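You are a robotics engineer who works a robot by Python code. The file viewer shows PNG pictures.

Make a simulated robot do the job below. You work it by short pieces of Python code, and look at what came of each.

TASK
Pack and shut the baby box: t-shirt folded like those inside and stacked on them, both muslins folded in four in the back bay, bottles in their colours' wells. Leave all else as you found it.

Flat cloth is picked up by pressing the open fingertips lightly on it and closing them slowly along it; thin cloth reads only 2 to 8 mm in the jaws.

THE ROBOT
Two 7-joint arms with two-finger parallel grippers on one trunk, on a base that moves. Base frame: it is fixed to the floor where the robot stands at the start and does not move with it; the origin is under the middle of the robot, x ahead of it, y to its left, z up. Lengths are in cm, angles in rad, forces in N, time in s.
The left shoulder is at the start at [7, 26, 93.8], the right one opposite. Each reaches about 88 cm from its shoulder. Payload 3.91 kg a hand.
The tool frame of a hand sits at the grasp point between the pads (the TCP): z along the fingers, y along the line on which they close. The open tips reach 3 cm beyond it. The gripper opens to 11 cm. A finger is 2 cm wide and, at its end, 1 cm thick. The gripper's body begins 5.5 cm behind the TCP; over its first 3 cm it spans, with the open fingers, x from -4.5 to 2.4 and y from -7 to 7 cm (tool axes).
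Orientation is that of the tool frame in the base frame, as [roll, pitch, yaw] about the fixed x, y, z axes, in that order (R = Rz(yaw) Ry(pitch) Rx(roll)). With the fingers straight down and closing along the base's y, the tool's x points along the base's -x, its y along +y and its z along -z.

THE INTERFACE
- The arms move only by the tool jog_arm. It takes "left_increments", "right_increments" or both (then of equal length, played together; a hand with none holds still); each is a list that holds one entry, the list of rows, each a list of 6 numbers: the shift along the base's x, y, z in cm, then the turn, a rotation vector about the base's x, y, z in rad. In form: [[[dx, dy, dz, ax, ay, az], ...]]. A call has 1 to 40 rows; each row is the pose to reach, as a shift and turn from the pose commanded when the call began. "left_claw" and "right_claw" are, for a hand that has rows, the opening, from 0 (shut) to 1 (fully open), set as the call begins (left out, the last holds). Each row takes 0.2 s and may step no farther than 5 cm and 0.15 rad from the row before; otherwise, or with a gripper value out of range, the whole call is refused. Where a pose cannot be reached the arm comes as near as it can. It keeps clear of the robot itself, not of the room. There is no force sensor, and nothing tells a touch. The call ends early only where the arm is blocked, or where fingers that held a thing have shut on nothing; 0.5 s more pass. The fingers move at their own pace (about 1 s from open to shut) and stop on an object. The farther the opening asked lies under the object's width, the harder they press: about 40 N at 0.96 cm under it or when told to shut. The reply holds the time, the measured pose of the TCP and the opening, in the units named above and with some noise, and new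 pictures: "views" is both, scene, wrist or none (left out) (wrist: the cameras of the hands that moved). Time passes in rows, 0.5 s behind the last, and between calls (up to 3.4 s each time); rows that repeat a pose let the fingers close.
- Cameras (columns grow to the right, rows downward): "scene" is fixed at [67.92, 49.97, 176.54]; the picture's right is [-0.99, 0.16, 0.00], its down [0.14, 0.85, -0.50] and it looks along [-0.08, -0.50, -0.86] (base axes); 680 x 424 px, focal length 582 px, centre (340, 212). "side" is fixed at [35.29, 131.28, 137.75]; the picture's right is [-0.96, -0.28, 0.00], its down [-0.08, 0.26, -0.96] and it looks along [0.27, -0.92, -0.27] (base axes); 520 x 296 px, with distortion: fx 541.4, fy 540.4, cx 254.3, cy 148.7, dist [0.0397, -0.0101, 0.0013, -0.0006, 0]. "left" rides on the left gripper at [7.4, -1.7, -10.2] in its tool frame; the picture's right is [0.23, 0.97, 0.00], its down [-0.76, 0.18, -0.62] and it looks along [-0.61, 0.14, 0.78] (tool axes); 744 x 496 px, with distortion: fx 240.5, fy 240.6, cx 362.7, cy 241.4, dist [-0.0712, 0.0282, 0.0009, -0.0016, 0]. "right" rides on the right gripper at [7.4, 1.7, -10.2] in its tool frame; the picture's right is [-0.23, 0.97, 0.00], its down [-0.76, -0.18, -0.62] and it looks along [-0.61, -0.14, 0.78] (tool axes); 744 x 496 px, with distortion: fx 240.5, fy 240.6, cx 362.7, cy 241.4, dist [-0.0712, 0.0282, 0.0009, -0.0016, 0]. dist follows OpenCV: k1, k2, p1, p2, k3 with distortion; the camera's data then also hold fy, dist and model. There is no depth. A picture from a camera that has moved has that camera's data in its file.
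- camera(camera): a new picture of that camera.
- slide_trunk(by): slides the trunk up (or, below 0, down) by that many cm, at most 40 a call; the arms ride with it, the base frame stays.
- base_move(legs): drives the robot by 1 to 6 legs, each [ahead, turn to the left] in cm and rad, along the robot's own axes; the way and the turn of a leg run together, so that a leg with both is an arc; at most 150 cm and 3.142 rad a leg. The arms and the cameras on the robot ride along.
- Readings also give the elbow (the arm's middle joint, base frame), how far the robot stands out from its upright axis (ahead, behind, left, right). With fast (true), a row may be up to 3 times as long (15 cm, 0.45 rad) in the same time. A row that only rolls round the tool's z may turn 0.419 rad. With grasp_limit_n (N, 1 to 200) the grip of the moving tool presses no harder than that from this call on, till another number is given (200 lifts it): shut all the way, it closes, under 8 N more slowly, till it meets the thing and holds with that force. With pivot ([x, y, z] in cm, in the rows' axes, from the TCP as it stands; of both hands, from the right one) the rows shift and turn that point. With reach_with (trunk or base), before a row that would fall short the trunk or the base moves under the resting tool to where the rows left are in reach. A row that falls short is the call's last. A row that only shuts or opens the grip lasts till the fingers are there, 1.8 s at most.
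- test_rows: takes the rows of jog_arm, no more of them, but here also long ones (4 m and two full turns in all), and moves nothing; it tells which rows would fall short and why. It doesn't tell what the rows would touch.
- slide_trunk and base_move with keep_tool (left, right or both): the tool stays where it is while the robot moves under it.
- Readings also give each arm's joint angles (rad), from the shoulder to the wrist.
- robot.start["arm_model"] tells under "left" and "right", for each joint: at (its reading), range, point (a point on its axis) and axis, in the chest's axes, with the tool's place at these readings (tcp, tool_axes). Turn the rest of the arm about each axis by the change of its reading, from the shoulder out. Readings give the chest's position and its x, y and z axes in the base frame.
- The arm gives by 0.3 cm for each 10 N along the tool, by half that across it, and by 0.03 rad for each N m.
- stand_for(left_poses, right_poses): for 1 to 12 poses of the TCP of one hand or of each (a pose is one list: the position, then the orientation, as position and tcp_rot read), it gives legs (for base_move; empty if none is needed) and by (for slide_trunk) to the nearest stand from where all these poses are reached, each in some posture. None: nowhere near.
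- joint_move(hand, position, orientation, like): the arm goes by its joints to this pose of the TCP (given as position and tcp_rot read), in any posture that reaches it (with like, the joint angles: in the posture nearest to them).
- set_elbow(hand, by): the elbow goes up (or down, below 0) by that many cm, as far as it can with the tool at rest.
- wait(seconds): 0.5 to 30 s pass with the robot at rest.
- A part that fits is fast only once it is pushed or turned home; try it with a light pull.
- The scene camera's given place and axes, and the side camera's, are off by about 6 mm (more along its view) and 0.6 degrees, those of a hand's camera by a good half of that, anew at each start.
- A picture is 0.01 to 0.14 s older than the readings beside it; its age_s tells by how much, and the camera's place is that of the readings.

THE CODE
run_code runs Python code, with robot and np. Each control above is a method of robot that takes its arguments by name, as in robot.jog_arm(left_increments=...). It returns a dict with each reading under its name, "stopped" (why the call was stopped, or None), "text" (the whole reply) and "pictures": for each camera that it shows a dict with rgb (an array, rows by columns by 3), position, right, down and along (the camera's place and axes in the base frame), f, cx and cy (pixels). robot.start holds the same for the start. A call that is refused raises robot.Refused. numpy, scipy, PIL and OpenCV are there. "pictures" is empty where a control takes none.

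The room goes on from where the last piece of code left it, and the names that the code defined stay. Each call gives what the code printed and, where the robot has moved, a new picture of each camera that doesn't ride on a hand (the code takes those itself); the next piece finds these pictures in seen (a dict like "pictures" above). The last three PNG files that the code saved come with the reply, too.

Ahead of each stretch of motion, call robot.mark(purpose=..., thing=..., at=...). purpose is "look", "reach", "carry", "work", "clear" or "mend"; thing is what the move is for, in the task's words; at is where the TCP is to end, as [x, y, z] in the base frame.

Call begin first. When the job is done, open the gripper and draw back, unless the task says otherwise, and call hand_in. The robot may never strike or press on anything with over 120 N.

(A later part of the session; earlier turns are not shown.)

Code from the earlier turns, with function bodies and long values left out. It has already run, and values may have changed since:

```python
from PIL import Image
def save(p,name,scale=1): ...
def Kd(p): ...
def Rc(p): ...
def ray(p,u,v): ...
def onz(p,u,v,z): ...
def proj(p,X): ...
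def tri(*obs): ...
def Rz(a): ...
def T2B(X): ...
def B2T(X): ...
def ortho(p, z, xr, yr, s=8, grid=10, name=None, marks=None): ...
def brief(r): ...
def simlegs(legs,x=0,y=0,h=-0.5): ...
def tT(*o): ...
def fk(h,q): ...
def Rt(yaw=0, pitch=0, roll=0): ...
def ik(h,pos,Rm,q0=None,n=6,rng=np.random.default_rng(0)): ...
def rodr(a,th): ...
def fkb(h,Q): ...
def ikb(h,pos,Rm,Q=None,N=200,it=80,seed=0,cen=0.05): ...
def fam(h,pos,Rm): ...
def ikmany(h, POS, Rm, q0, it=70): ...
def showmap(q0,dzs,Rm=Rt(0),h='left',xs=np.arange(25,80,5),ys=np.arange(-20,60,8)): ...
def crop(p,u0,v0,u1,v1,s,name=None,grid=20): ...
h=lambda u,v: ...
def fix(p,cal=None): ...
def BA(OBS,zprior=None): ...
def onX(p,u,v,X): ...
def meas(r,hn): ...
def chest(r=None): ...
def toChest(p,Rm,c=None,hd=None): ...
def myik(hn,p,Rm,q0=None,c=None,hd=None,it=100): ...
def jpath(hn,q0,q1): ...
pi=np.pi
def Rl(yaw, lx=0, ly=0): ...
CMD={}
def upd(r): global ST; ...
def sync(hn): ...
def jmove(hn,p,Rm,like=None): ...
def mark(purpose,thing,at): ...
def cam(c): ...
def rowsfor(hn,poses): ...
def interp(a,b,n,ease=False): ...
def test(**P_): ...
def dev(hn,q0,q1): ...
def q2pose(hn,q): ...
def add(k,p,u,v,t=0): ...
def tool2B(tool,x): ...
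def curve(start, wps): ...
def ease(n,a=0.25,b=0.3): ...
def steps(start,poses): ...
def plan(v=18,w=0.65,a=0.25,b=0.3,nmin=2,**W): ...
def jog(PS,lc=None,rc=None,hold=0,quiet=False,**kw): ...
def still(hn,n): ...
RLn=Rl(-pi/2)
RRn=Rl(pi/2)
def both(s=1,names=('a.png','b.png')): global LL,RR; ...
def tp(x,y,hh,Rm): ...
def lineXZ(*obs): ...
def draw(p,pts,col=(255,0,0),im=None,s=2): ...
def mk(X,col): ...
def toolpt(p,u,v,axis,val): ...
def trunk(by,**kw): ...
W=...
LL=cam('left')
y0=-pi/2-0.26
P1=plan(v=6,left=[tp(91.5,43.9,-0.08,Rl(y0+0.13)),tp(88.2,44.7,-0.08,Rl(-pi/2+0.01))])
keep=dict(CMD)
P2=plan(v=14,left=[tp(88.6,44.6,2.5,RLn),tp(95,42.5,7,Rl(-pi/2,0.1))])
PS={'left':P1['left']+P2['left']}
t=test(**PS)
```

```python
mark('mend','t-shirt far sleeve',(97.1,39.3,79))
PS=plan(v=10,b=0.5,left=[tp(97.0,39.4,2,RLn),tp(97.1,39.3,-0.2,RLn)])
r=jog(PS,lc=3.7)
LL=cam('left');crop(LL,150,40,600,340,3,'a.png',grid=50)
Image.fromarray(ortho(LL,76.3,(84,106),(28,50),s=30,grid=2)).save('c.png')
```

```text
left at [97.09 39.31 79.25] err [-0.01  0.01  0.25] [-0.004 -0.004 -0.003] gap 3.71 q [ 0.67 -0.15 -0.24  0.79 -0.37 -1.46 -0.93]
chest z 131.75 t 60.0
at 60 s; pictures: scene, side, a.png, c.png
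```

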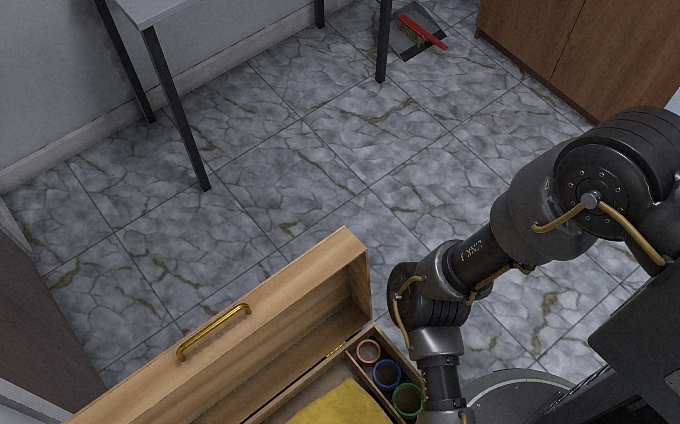

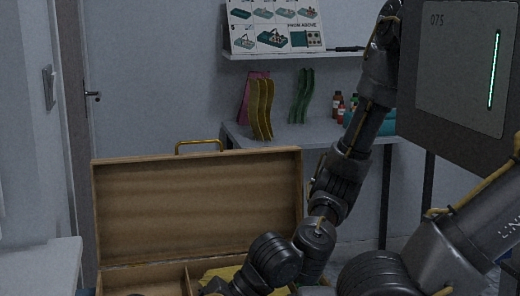

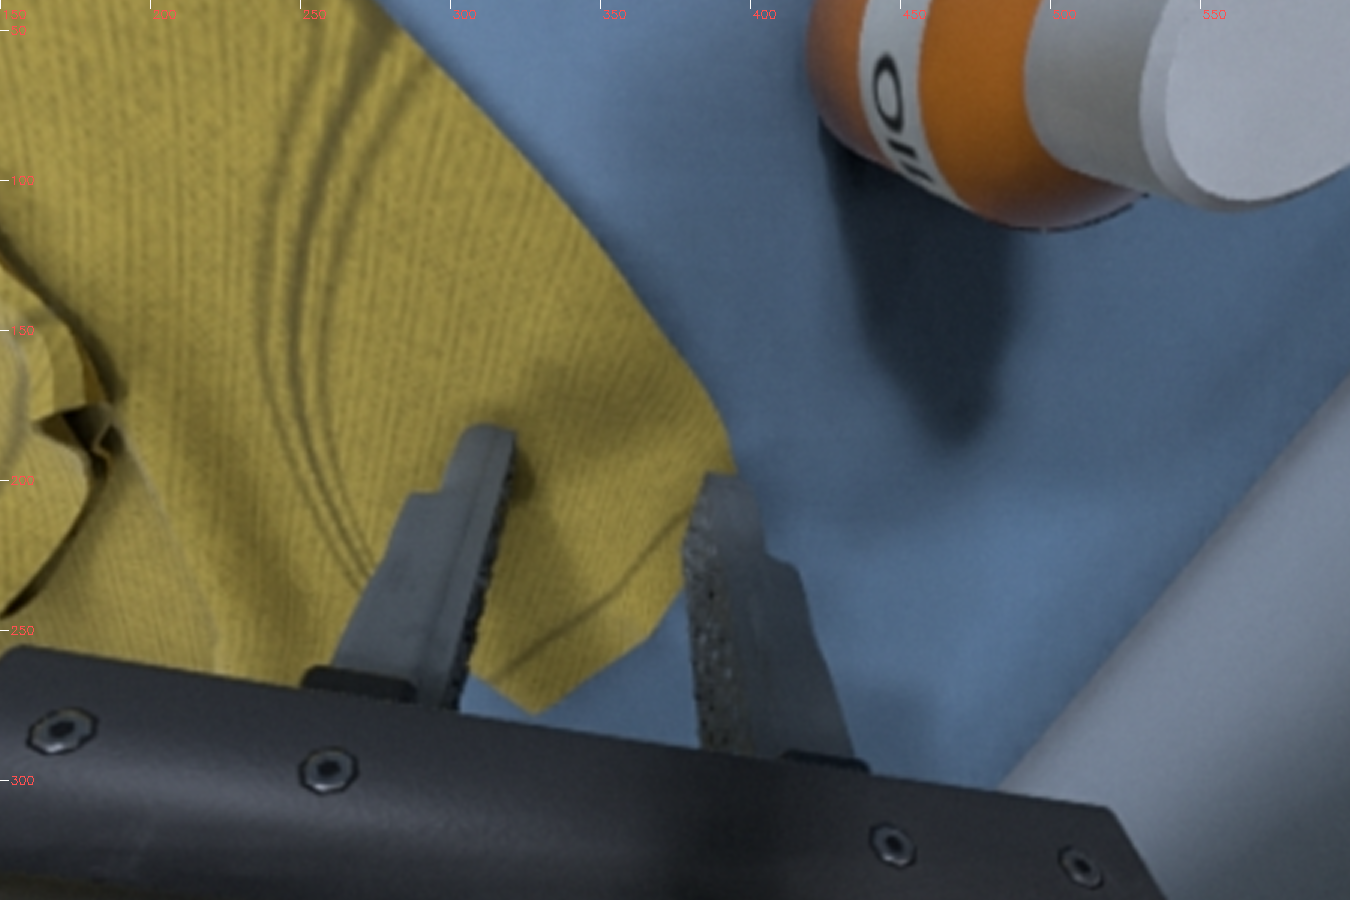

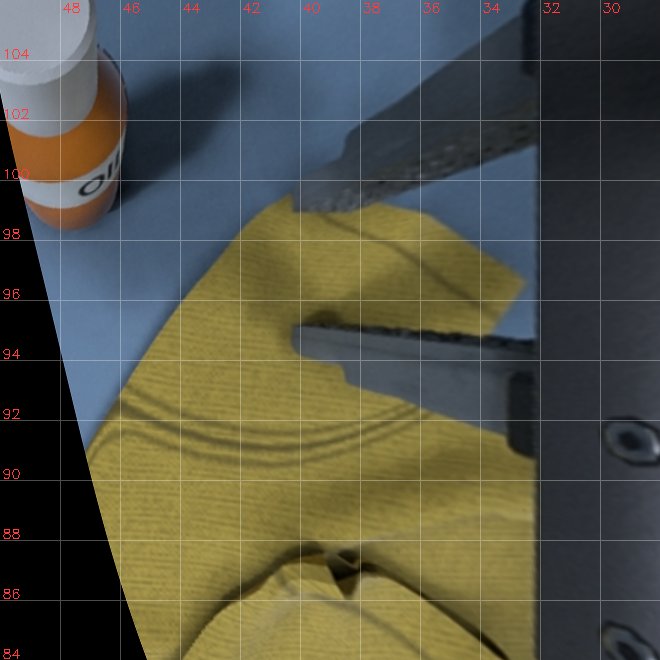

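```python
mark('work','pinch the t-shirt far sleeve',(96,39.3,79))
r=jog({'left':interp(CMD['left'],tp(95.9,39.3,-0.2,RLn),12)},lc=0,grasp_limit_n=7.5)
LL=cam('left');crop(LL,150,40,600,340,3,'a.png',grid=50)
```

```text
left at [96.02 39.22 79.25] err [ 0.12 -0.08  0.25] [-0.003 -0.011 -0.003] gap 0.35 q [ 0.62 -0.14 -0.24  0.88 -0.39 -1.5  -0.91]
chest z 131.73 t 62.7
at 63 s; pictures: scene, side, a.png
```

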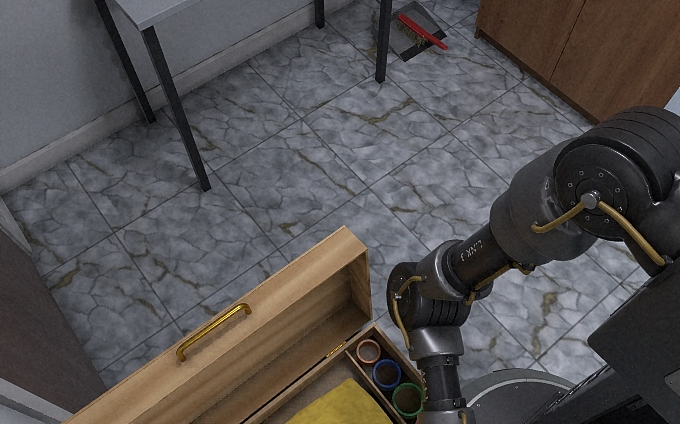

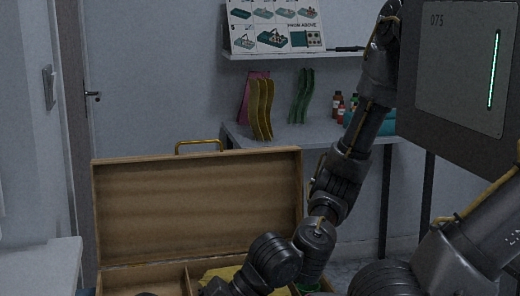

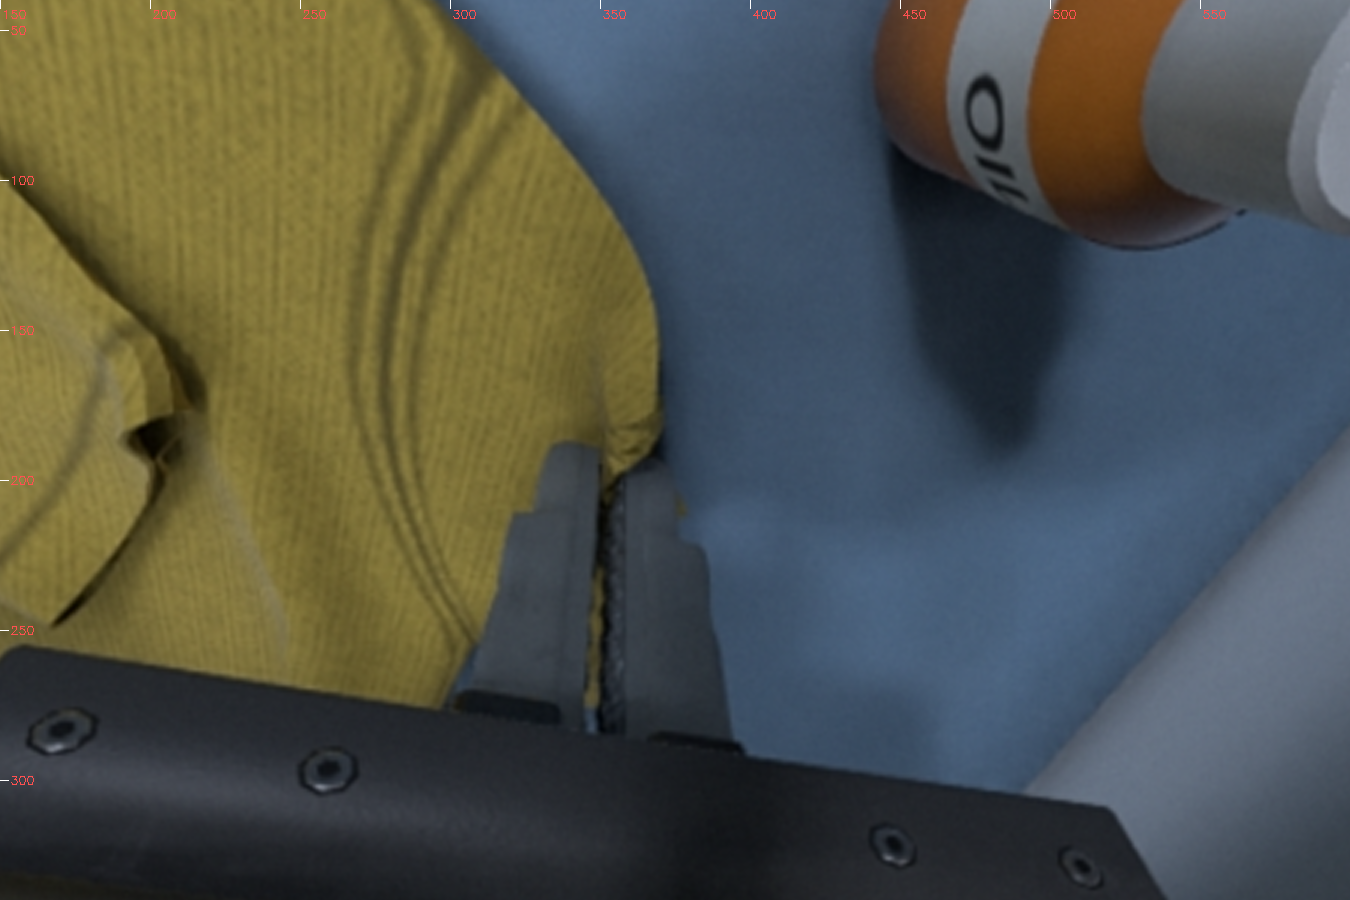

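```python
mark('work','fold the t-shirt far side',(82,40,80.5))
PS=plan(v=9,w=0.5,left=[tp(94.8,39.4,3.2,Rl(-pi/2,0.12)),tp(89.5,39.8,5.9,Rl(-pi/2,0.35)),tp(85.5,40,4.5,Rl(-pi/2,0.55)),tp(83.7,40,2.3,Rl(-pi/2,0.7))])
t=test(**PS);assert 'every row' in t['text']
r=jog(PS,lc=0,grasp_limit_n=20)
both(0);save(LL,'a.png',2);save(RR,'b.png',2)
Image.fromarray(np.hstack([ortho(LL,76.7,(66,100),(25,55),s=22,grid=2),ortho(RR,76.7,(66,100),(8,38),s=22,grid=2)])).save('c.png')
```

```text
every row is in reach
left at [81.73 39.93 80.63] err [-0.04 -0.07 -0.16] [0.002 0.007 0.001] gap 0.35 q [ 0.75  0.42 -1.78  1.8   0.17 -1.37  0.01]
chest z 131.73 t 66.2
at 66 s; pictures: scene, side, a.png, b.png, c.png
```

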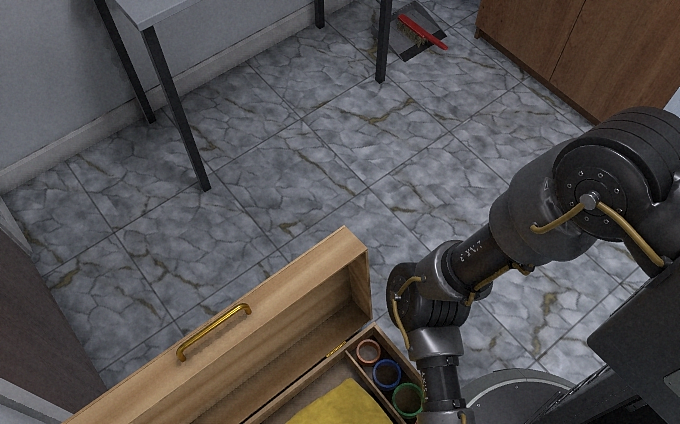

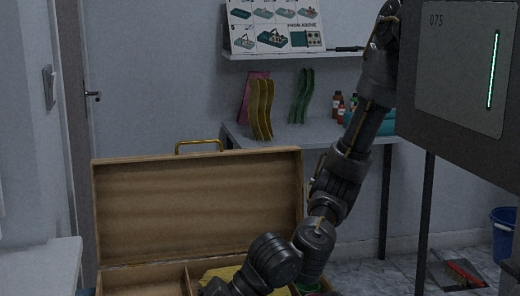

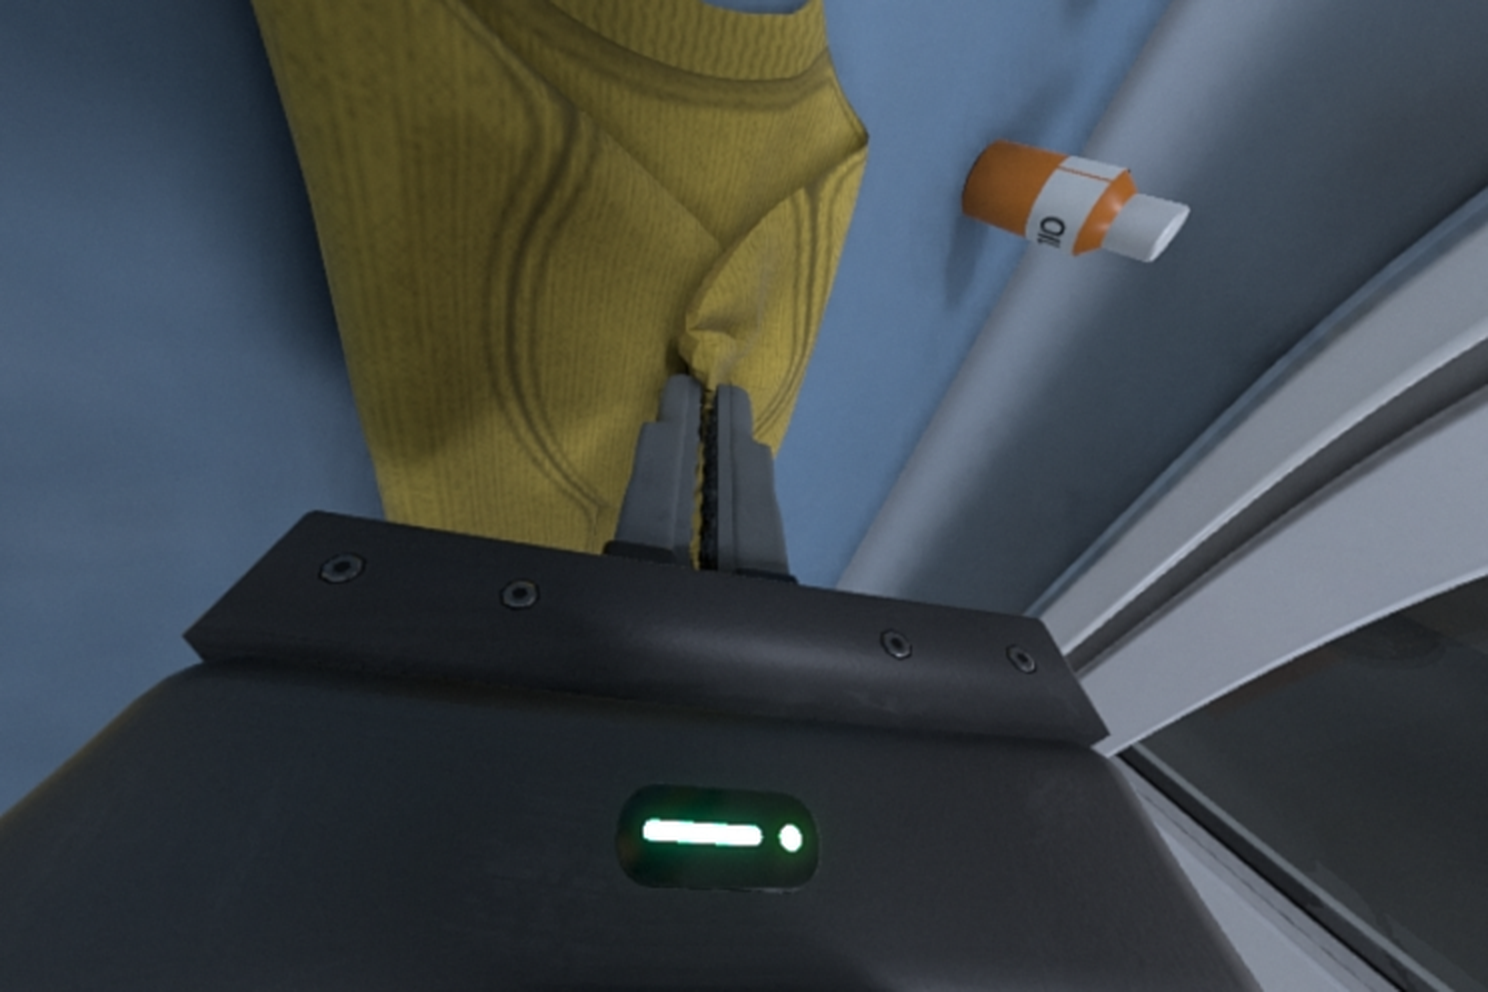

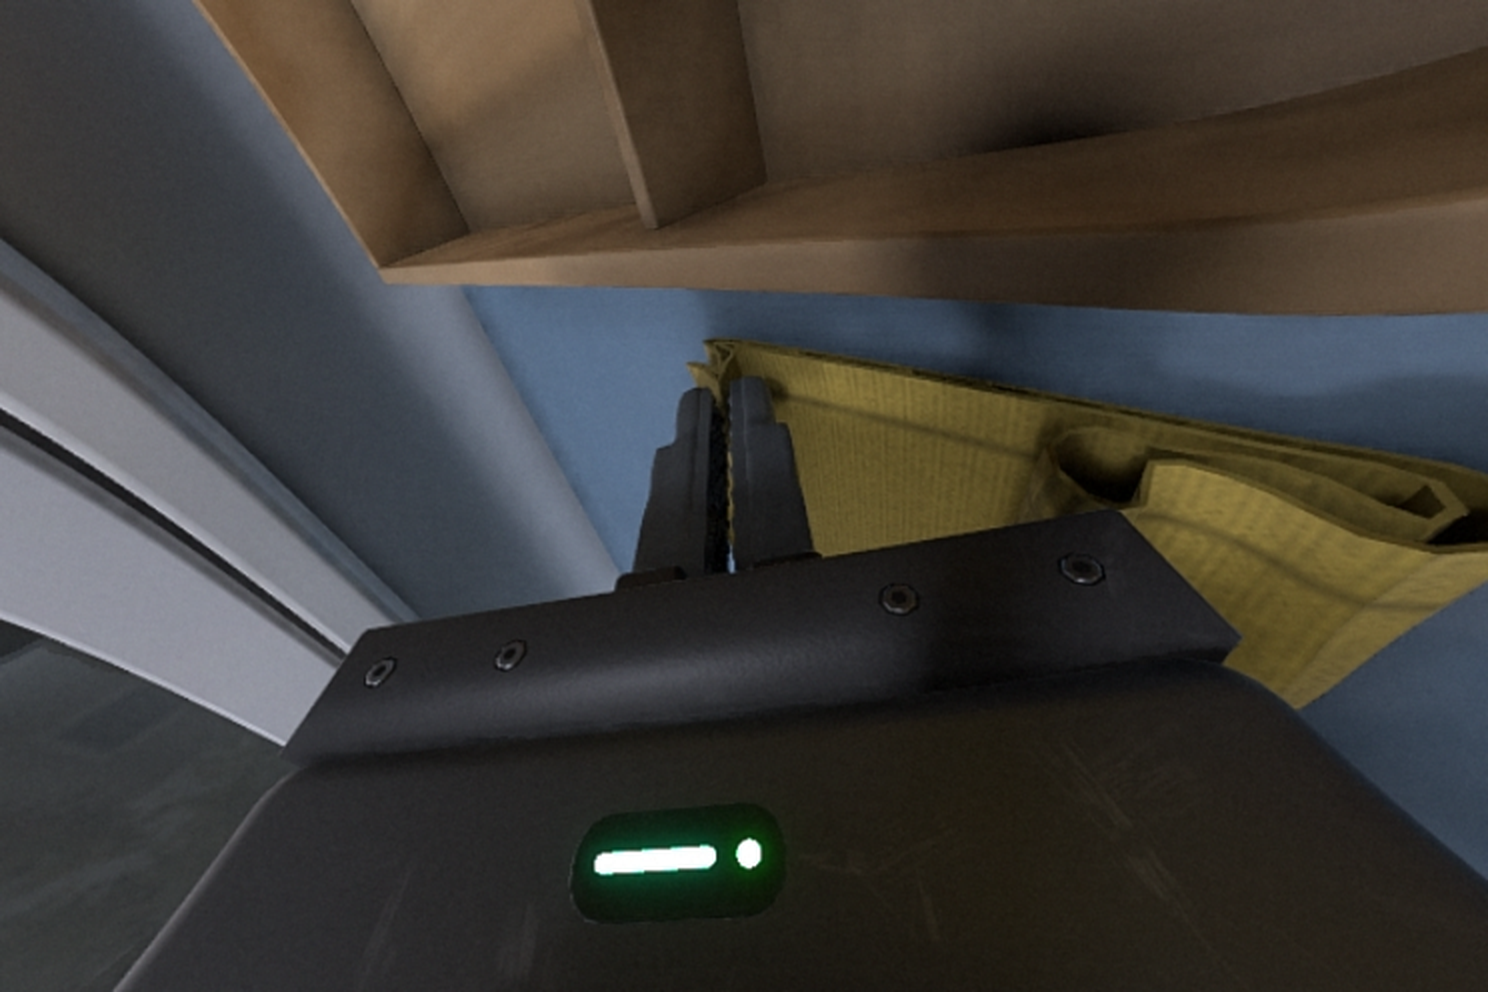

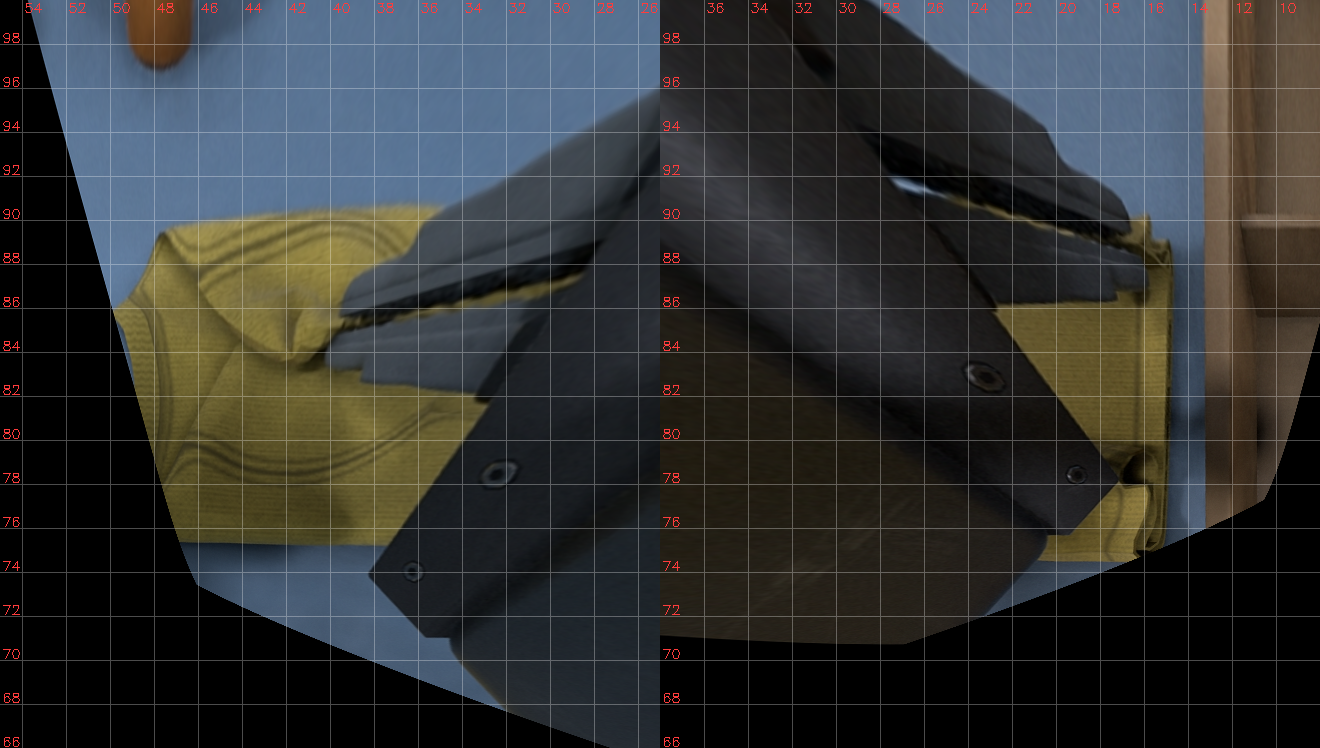

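```python
def chain(*segs):
    keep=dict(CMD);out={}
    for kw in segs:
        PS=plan(**kw)
        for hn in PS: out.setdefault(hn,[]).extend(PS[hn]);CMD[hn]=PS[hn][-1]
    CMD.update(keep);return out
def ok(PS):
    for hn,ps in PS.items(): assert len(ps)<=40,len(ps)
    t=test(**PS);assert 'every row' in t['text']
mark('clear','t-shirt far side',(79,45,93))
PS=chain(dict(v=6,a=0.4,b=0,left=[tp(82.2,40,2.3,Rl(-pi/2,0.65)),tp(80.2,40,2.5,Rl(-pi/2,0.55))],right=[tp(86.3,16.7,1.5,Rl(pi/2,0.68)),tp(84.2,16.7,1.7,Rl(pi/2,0.55))]),
         dict(v=16,a=0.15,left=[tp(79,41,6.5,Rl(-pi/2+0.3,0.45)),tp(80,43,14,Rl(-0.1,0.35))],right=[tp(81.5,16.5,6,Rl(pi/2-0.2,0.45)),tp(78,15,14,Rl(0.45,0.4))]))
ok(PS);r=jog(PS,lc=1.8,rc=1.8)
both(0);save(LL,'a.png',2);save(RR,'b.png',2)
Image.fromarray(np.vstack([ortho(p,76.7,(70,94),(10,55),s=22,grid=2) for p in (LL,RR)])).save('c.png')
```

```text
left hand would fall short: row 14, 15, 16, 17, 18, 19 (row 14: joint 5, 7 at its end (1 is at the shoulder); short by 0.5 cm and 0.07 rad; another posture of the arm reaches the last pose; with reach_with the robot looks for a place from which the rows are in reach)
right hand would fall short: row 16, 17, 18, 19 (row 16: joint 5, 7 at its end (1 is at the shoulder); short by 0.4 cm and 0.052 rad; another posture of the arm reaches the last pose; with reach_with the robot looks for a place from which the rows are in reach)
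Traceback (most recent call last):
  File "code40", line 13, in <module>
    ok(PS);r=jog(PS,lc=1.8,rc=1.8)
    ~~^^^^
  File "code40", line 9, in ok
    t=test(**PS);assert 'every row' in t['text']
                        ^^^^^^^^^^^^^^^^^^^^^^^^
AssertionError
at 66 s; pictures: scene, side
```

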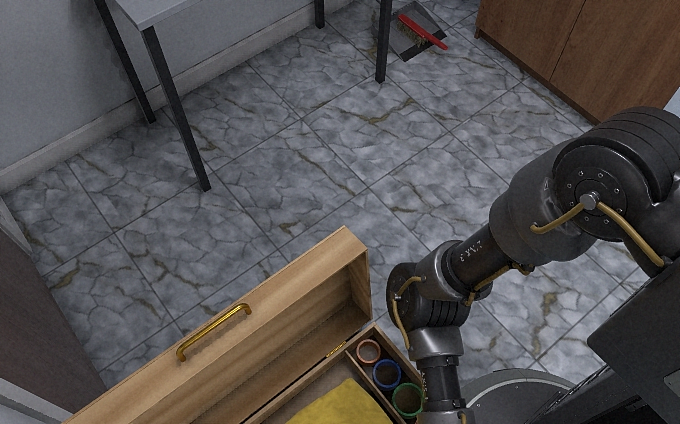

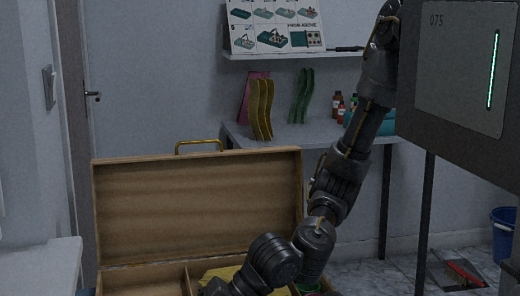

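```python
PS=chain(dict(v=6,a=0.4,b=0,left=[tp(82.2,40,2.3,Rl(-pi/2,0.65)),tp(80.2,40,2.5,Rl(-pi/2,0.55))],right=[tp(86.3,16.7,1.5,Rl(pi/2,0.68)),tp(84.2,16.7,1.7,Rl(pi/2,0.55))]),
         dict(v=12,a=0.15,left=[tp(79.5,41,5,Rl(-pi/2-0.2,0.35)),tp(81,43,6.5,Rl(-pi/2-0.5,0.2))],right=[tp(82,16.5,4.5,Rl(pi/2-0.2,0.4)),tp(80,16,6.5,Rl(pi/2-0.5,0.3))]))
ok(PS);r=jog(PS,lc=1.8,rc=1.8)
r=trunk(8);brief(r)
both(0);save(LL,'a.png',2);save(RR,'b.png',2)
Image.fromarray(np.vstack([ortho(p,76.7,(70,94),(10,55),s=22,grid=2) for p in (LL,RR)])).save('c.png')
```

```text
every row is in reach
left at [80.29 42.95 85.49] err [-0.11 -0.05 -0.15] [-0.002  0.001 -0.001] gap 1.76 q [ 0.07 -0.07 -0.26  1.9  -0.4  -1.82 -1.44]
right at [79.11 16.01 85.58] err [-0.    0.01  0.01] [0.003 0.004 0.001] gap 1.79 q [ 0.19  0.28 -0.85  2.    0.65 -1.74 -0.83]
chest z 131.73 t 68.6
left T[80.3 43.  93.4] rot[ 2.96 -0.09  1.58] gap 1.76
right T[79.1 16.  93.5] rot[-2.88  0.14 -1.55] gap 1.79
base T[36.7 30. ] hd 0.010 chest z 139.8 t 70.1 | stopped: None
at 70 s; pictures: scene, side, a.png, b.png, c.png
```

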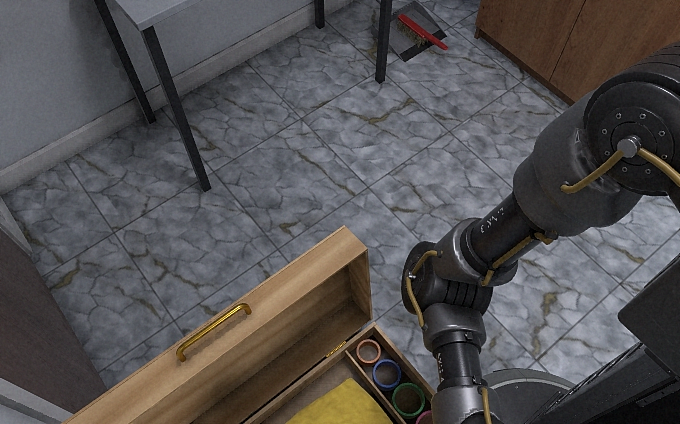

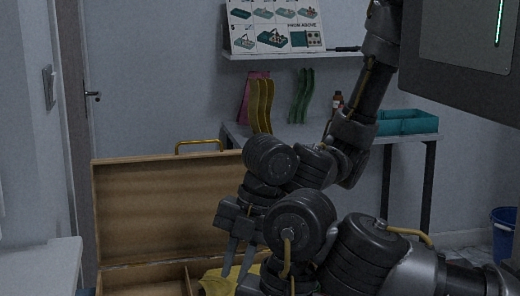

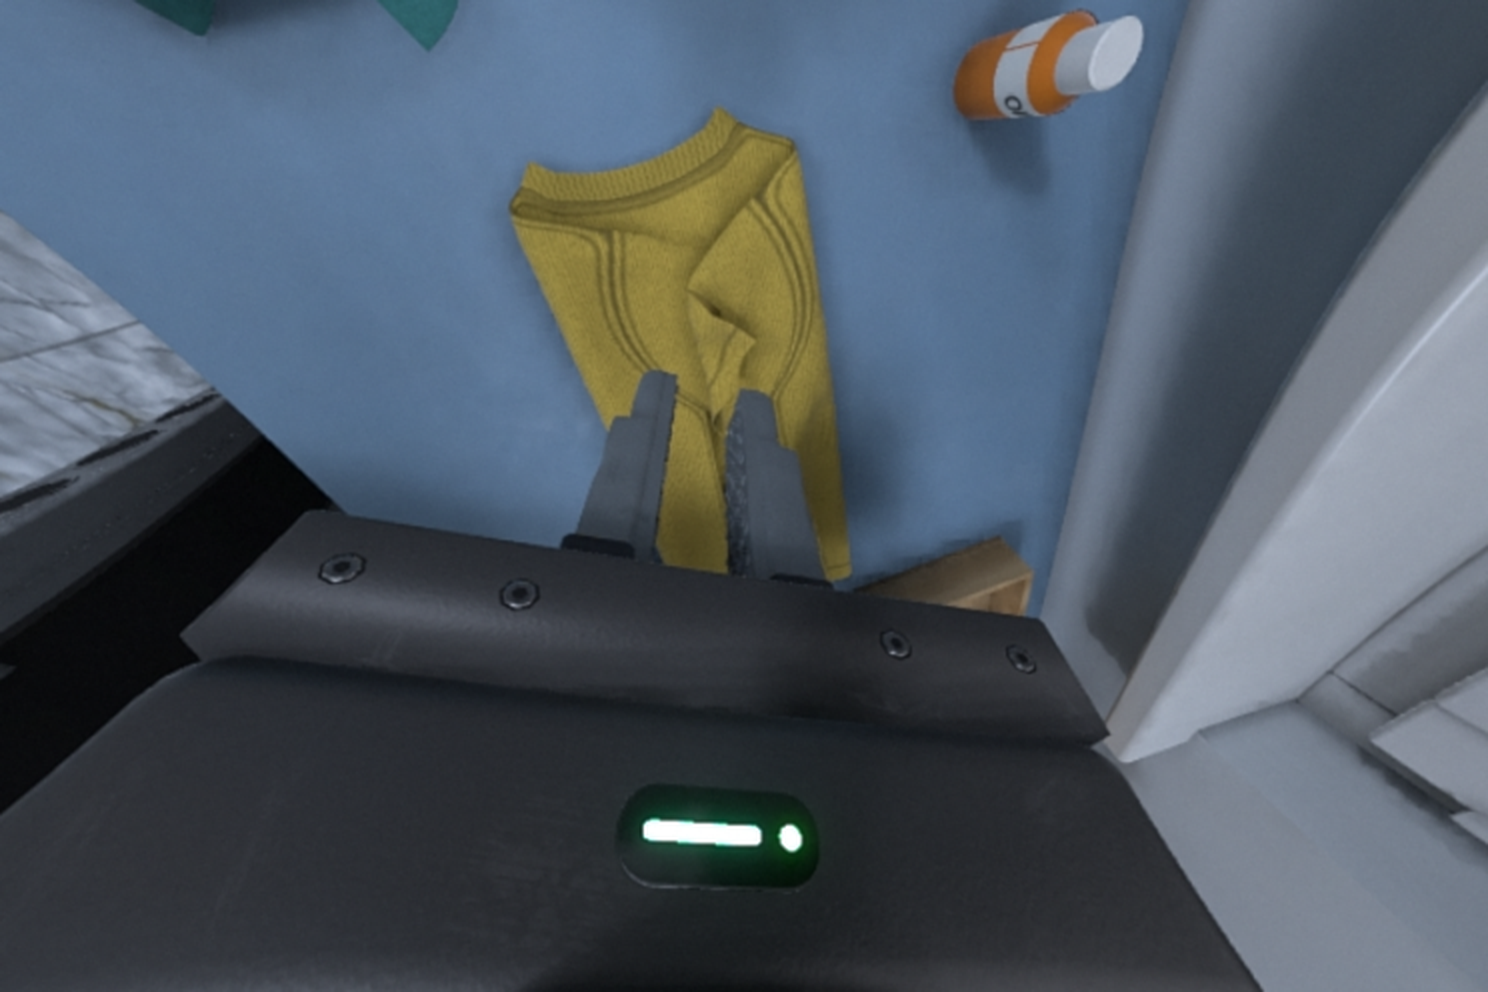

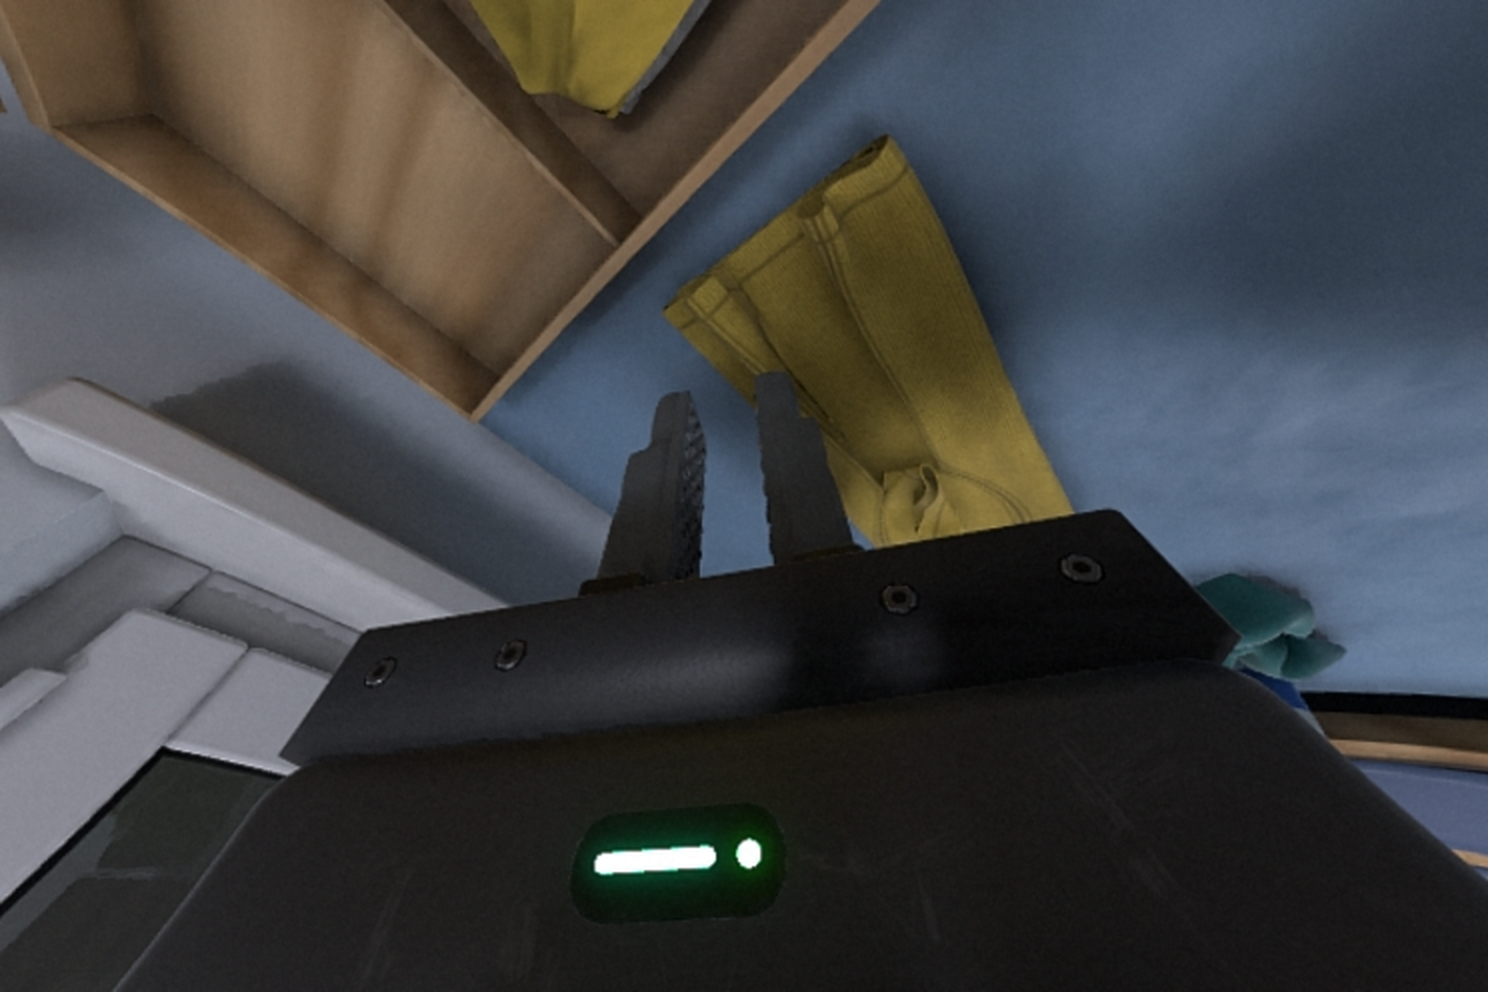

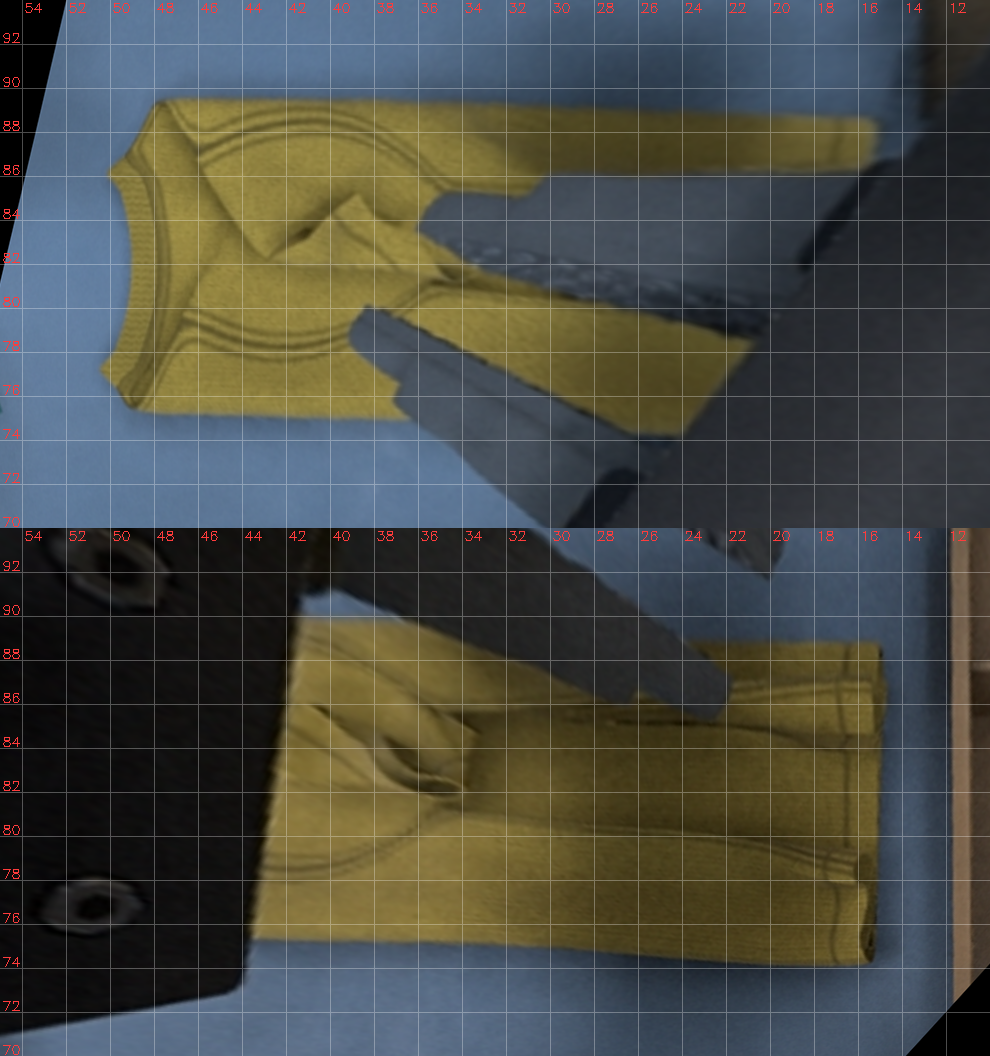

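```python
a=crop(LL,320,110,420,220,7,grid=10);b=crop(RR,410,190,510,300,7,grid=10)
b=np.clip(b.astype(float)*1.3,0,255).astype(np.uint8)
Image.fromarray(np.hstack([a,b])).save('a.png')
Image.fromarray(np.vstack([np.hstack([ortho(p,z,(76,92),(30,48),s=25,grid=2) for z in (77,78,79)]) for p in (LL,RR)])).save('b.png')
```

```text
at 70 s; pictures: a.png, b.png
```

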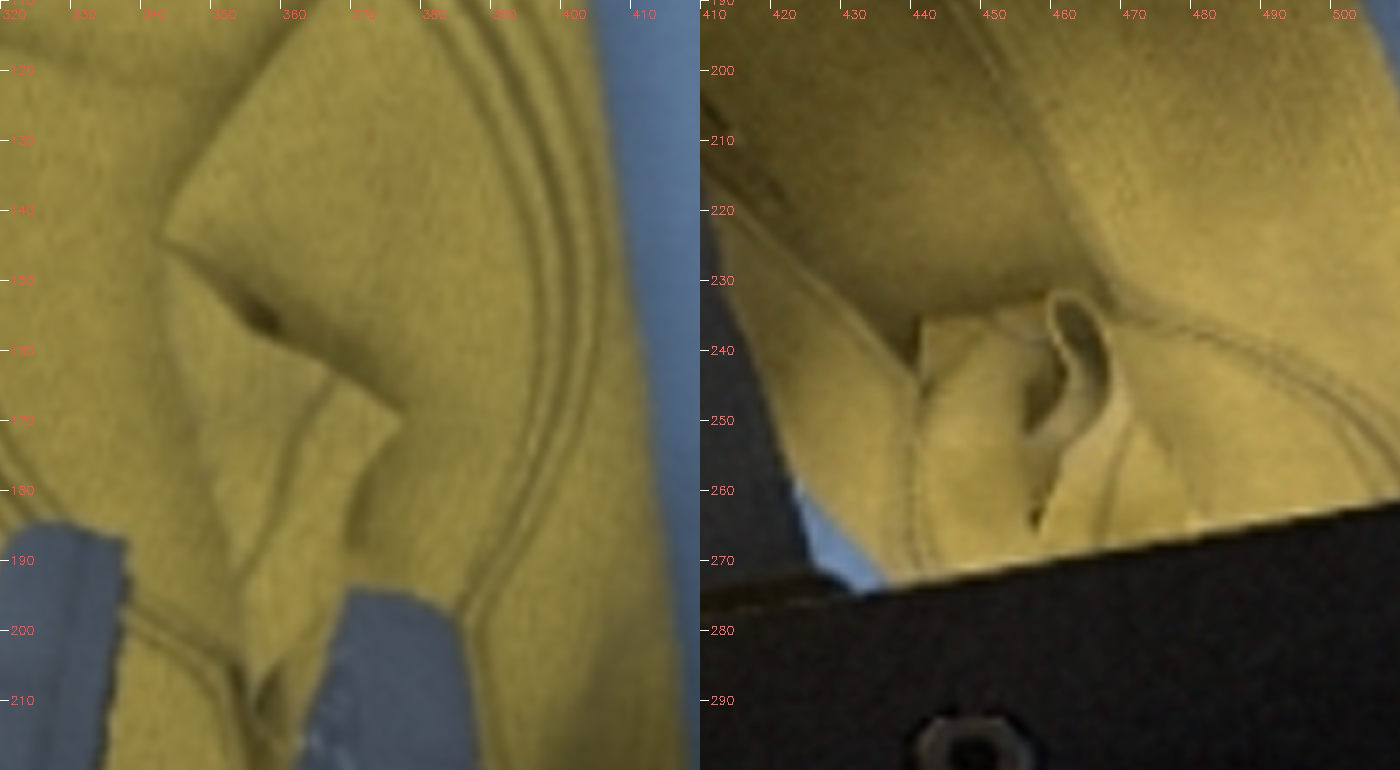

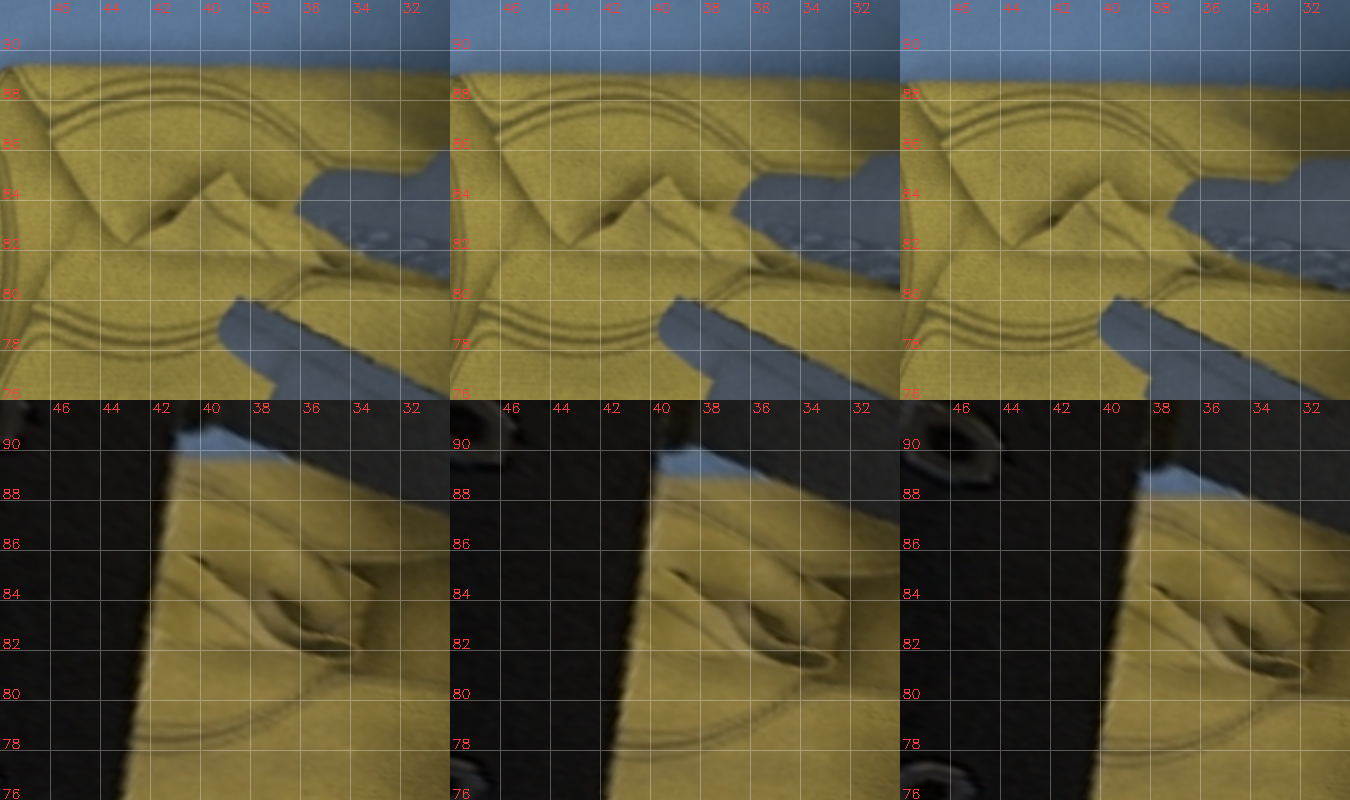

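```python
def base(legs,**kw):
    r=upd(robot.base_move(legs=[[float(a),float(b)] for a,b in legs],**kw))
    if r.get('stopped'): print('STOPPED',r['text'])
    for hn in CMD: sync(hn)
    brief(r);print('qL',r['left_joint angles'],'qR',r['right_joint angles']);return r
mark('reach','t-shirt collar end',(82.5,45,86))
r=base([[0,-0.37]],keep_tool='left')
RLb=Rl(-pi)
PS=chain(dict(v=14,w=0.7,b=0.25,left=[tp(86,39.5,6,Rl(-pi+0.25,0.05)),tp(87.4,38.5,1.15,RLb)]),
         dict(v=6,a=0.2,b=0,left=[tp(85,38.5,1.1,RLb),tp(79.6,38.5,1.15,RLb)]),
         dict(v=14,a=0.1,left=[tp(78.5,39.5,3.5,RLb),tp(81.5,44,9,Rl(-pi,0.05))]))
ok(PS);mark('work','smooth the t-shirt far cuff',(79.6,38.5,80.3));r=jog(PS)
both(0);save(LL,'a.png',2);save(RR,'b.png',2)
Image.fromarray(np.vstack([ortho(p,76.8,(68,94),(10,55),s=22,grid=2) for p in (LL,RR)])).save('c.png')
```

```text
left T[80.4 43.  93.5] rot[ 2.96 -0.09  1.57] gap 1.76
right T[71.1  1.6 93.6] rot[-2.88  0.14 -1.92] gap 1.79
base T[36.4 30. ] hd -0.356 chest z 139.8 t 73.9 | stopped: None
qL [-0.171, -0.021, 0.084, 2.178, -0.229, -1.817, -1.585] qR [0.197, 0.291, -0.869, 1.995, 0.661, -1.74, -0.819]
every row is in reach
left at [81.31 43.98 88.2 ] err [-0.04 -0.02  0.  ] [-0.006  0.003  0.001] gap 1.76 q [-0.08 -0.16  0.35  1.96 -0.52 -1.81 -2.64]
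chest z 139.75 t 79.1
at 79 s; pictures: scene, side, a.png, b.png, c.png
```

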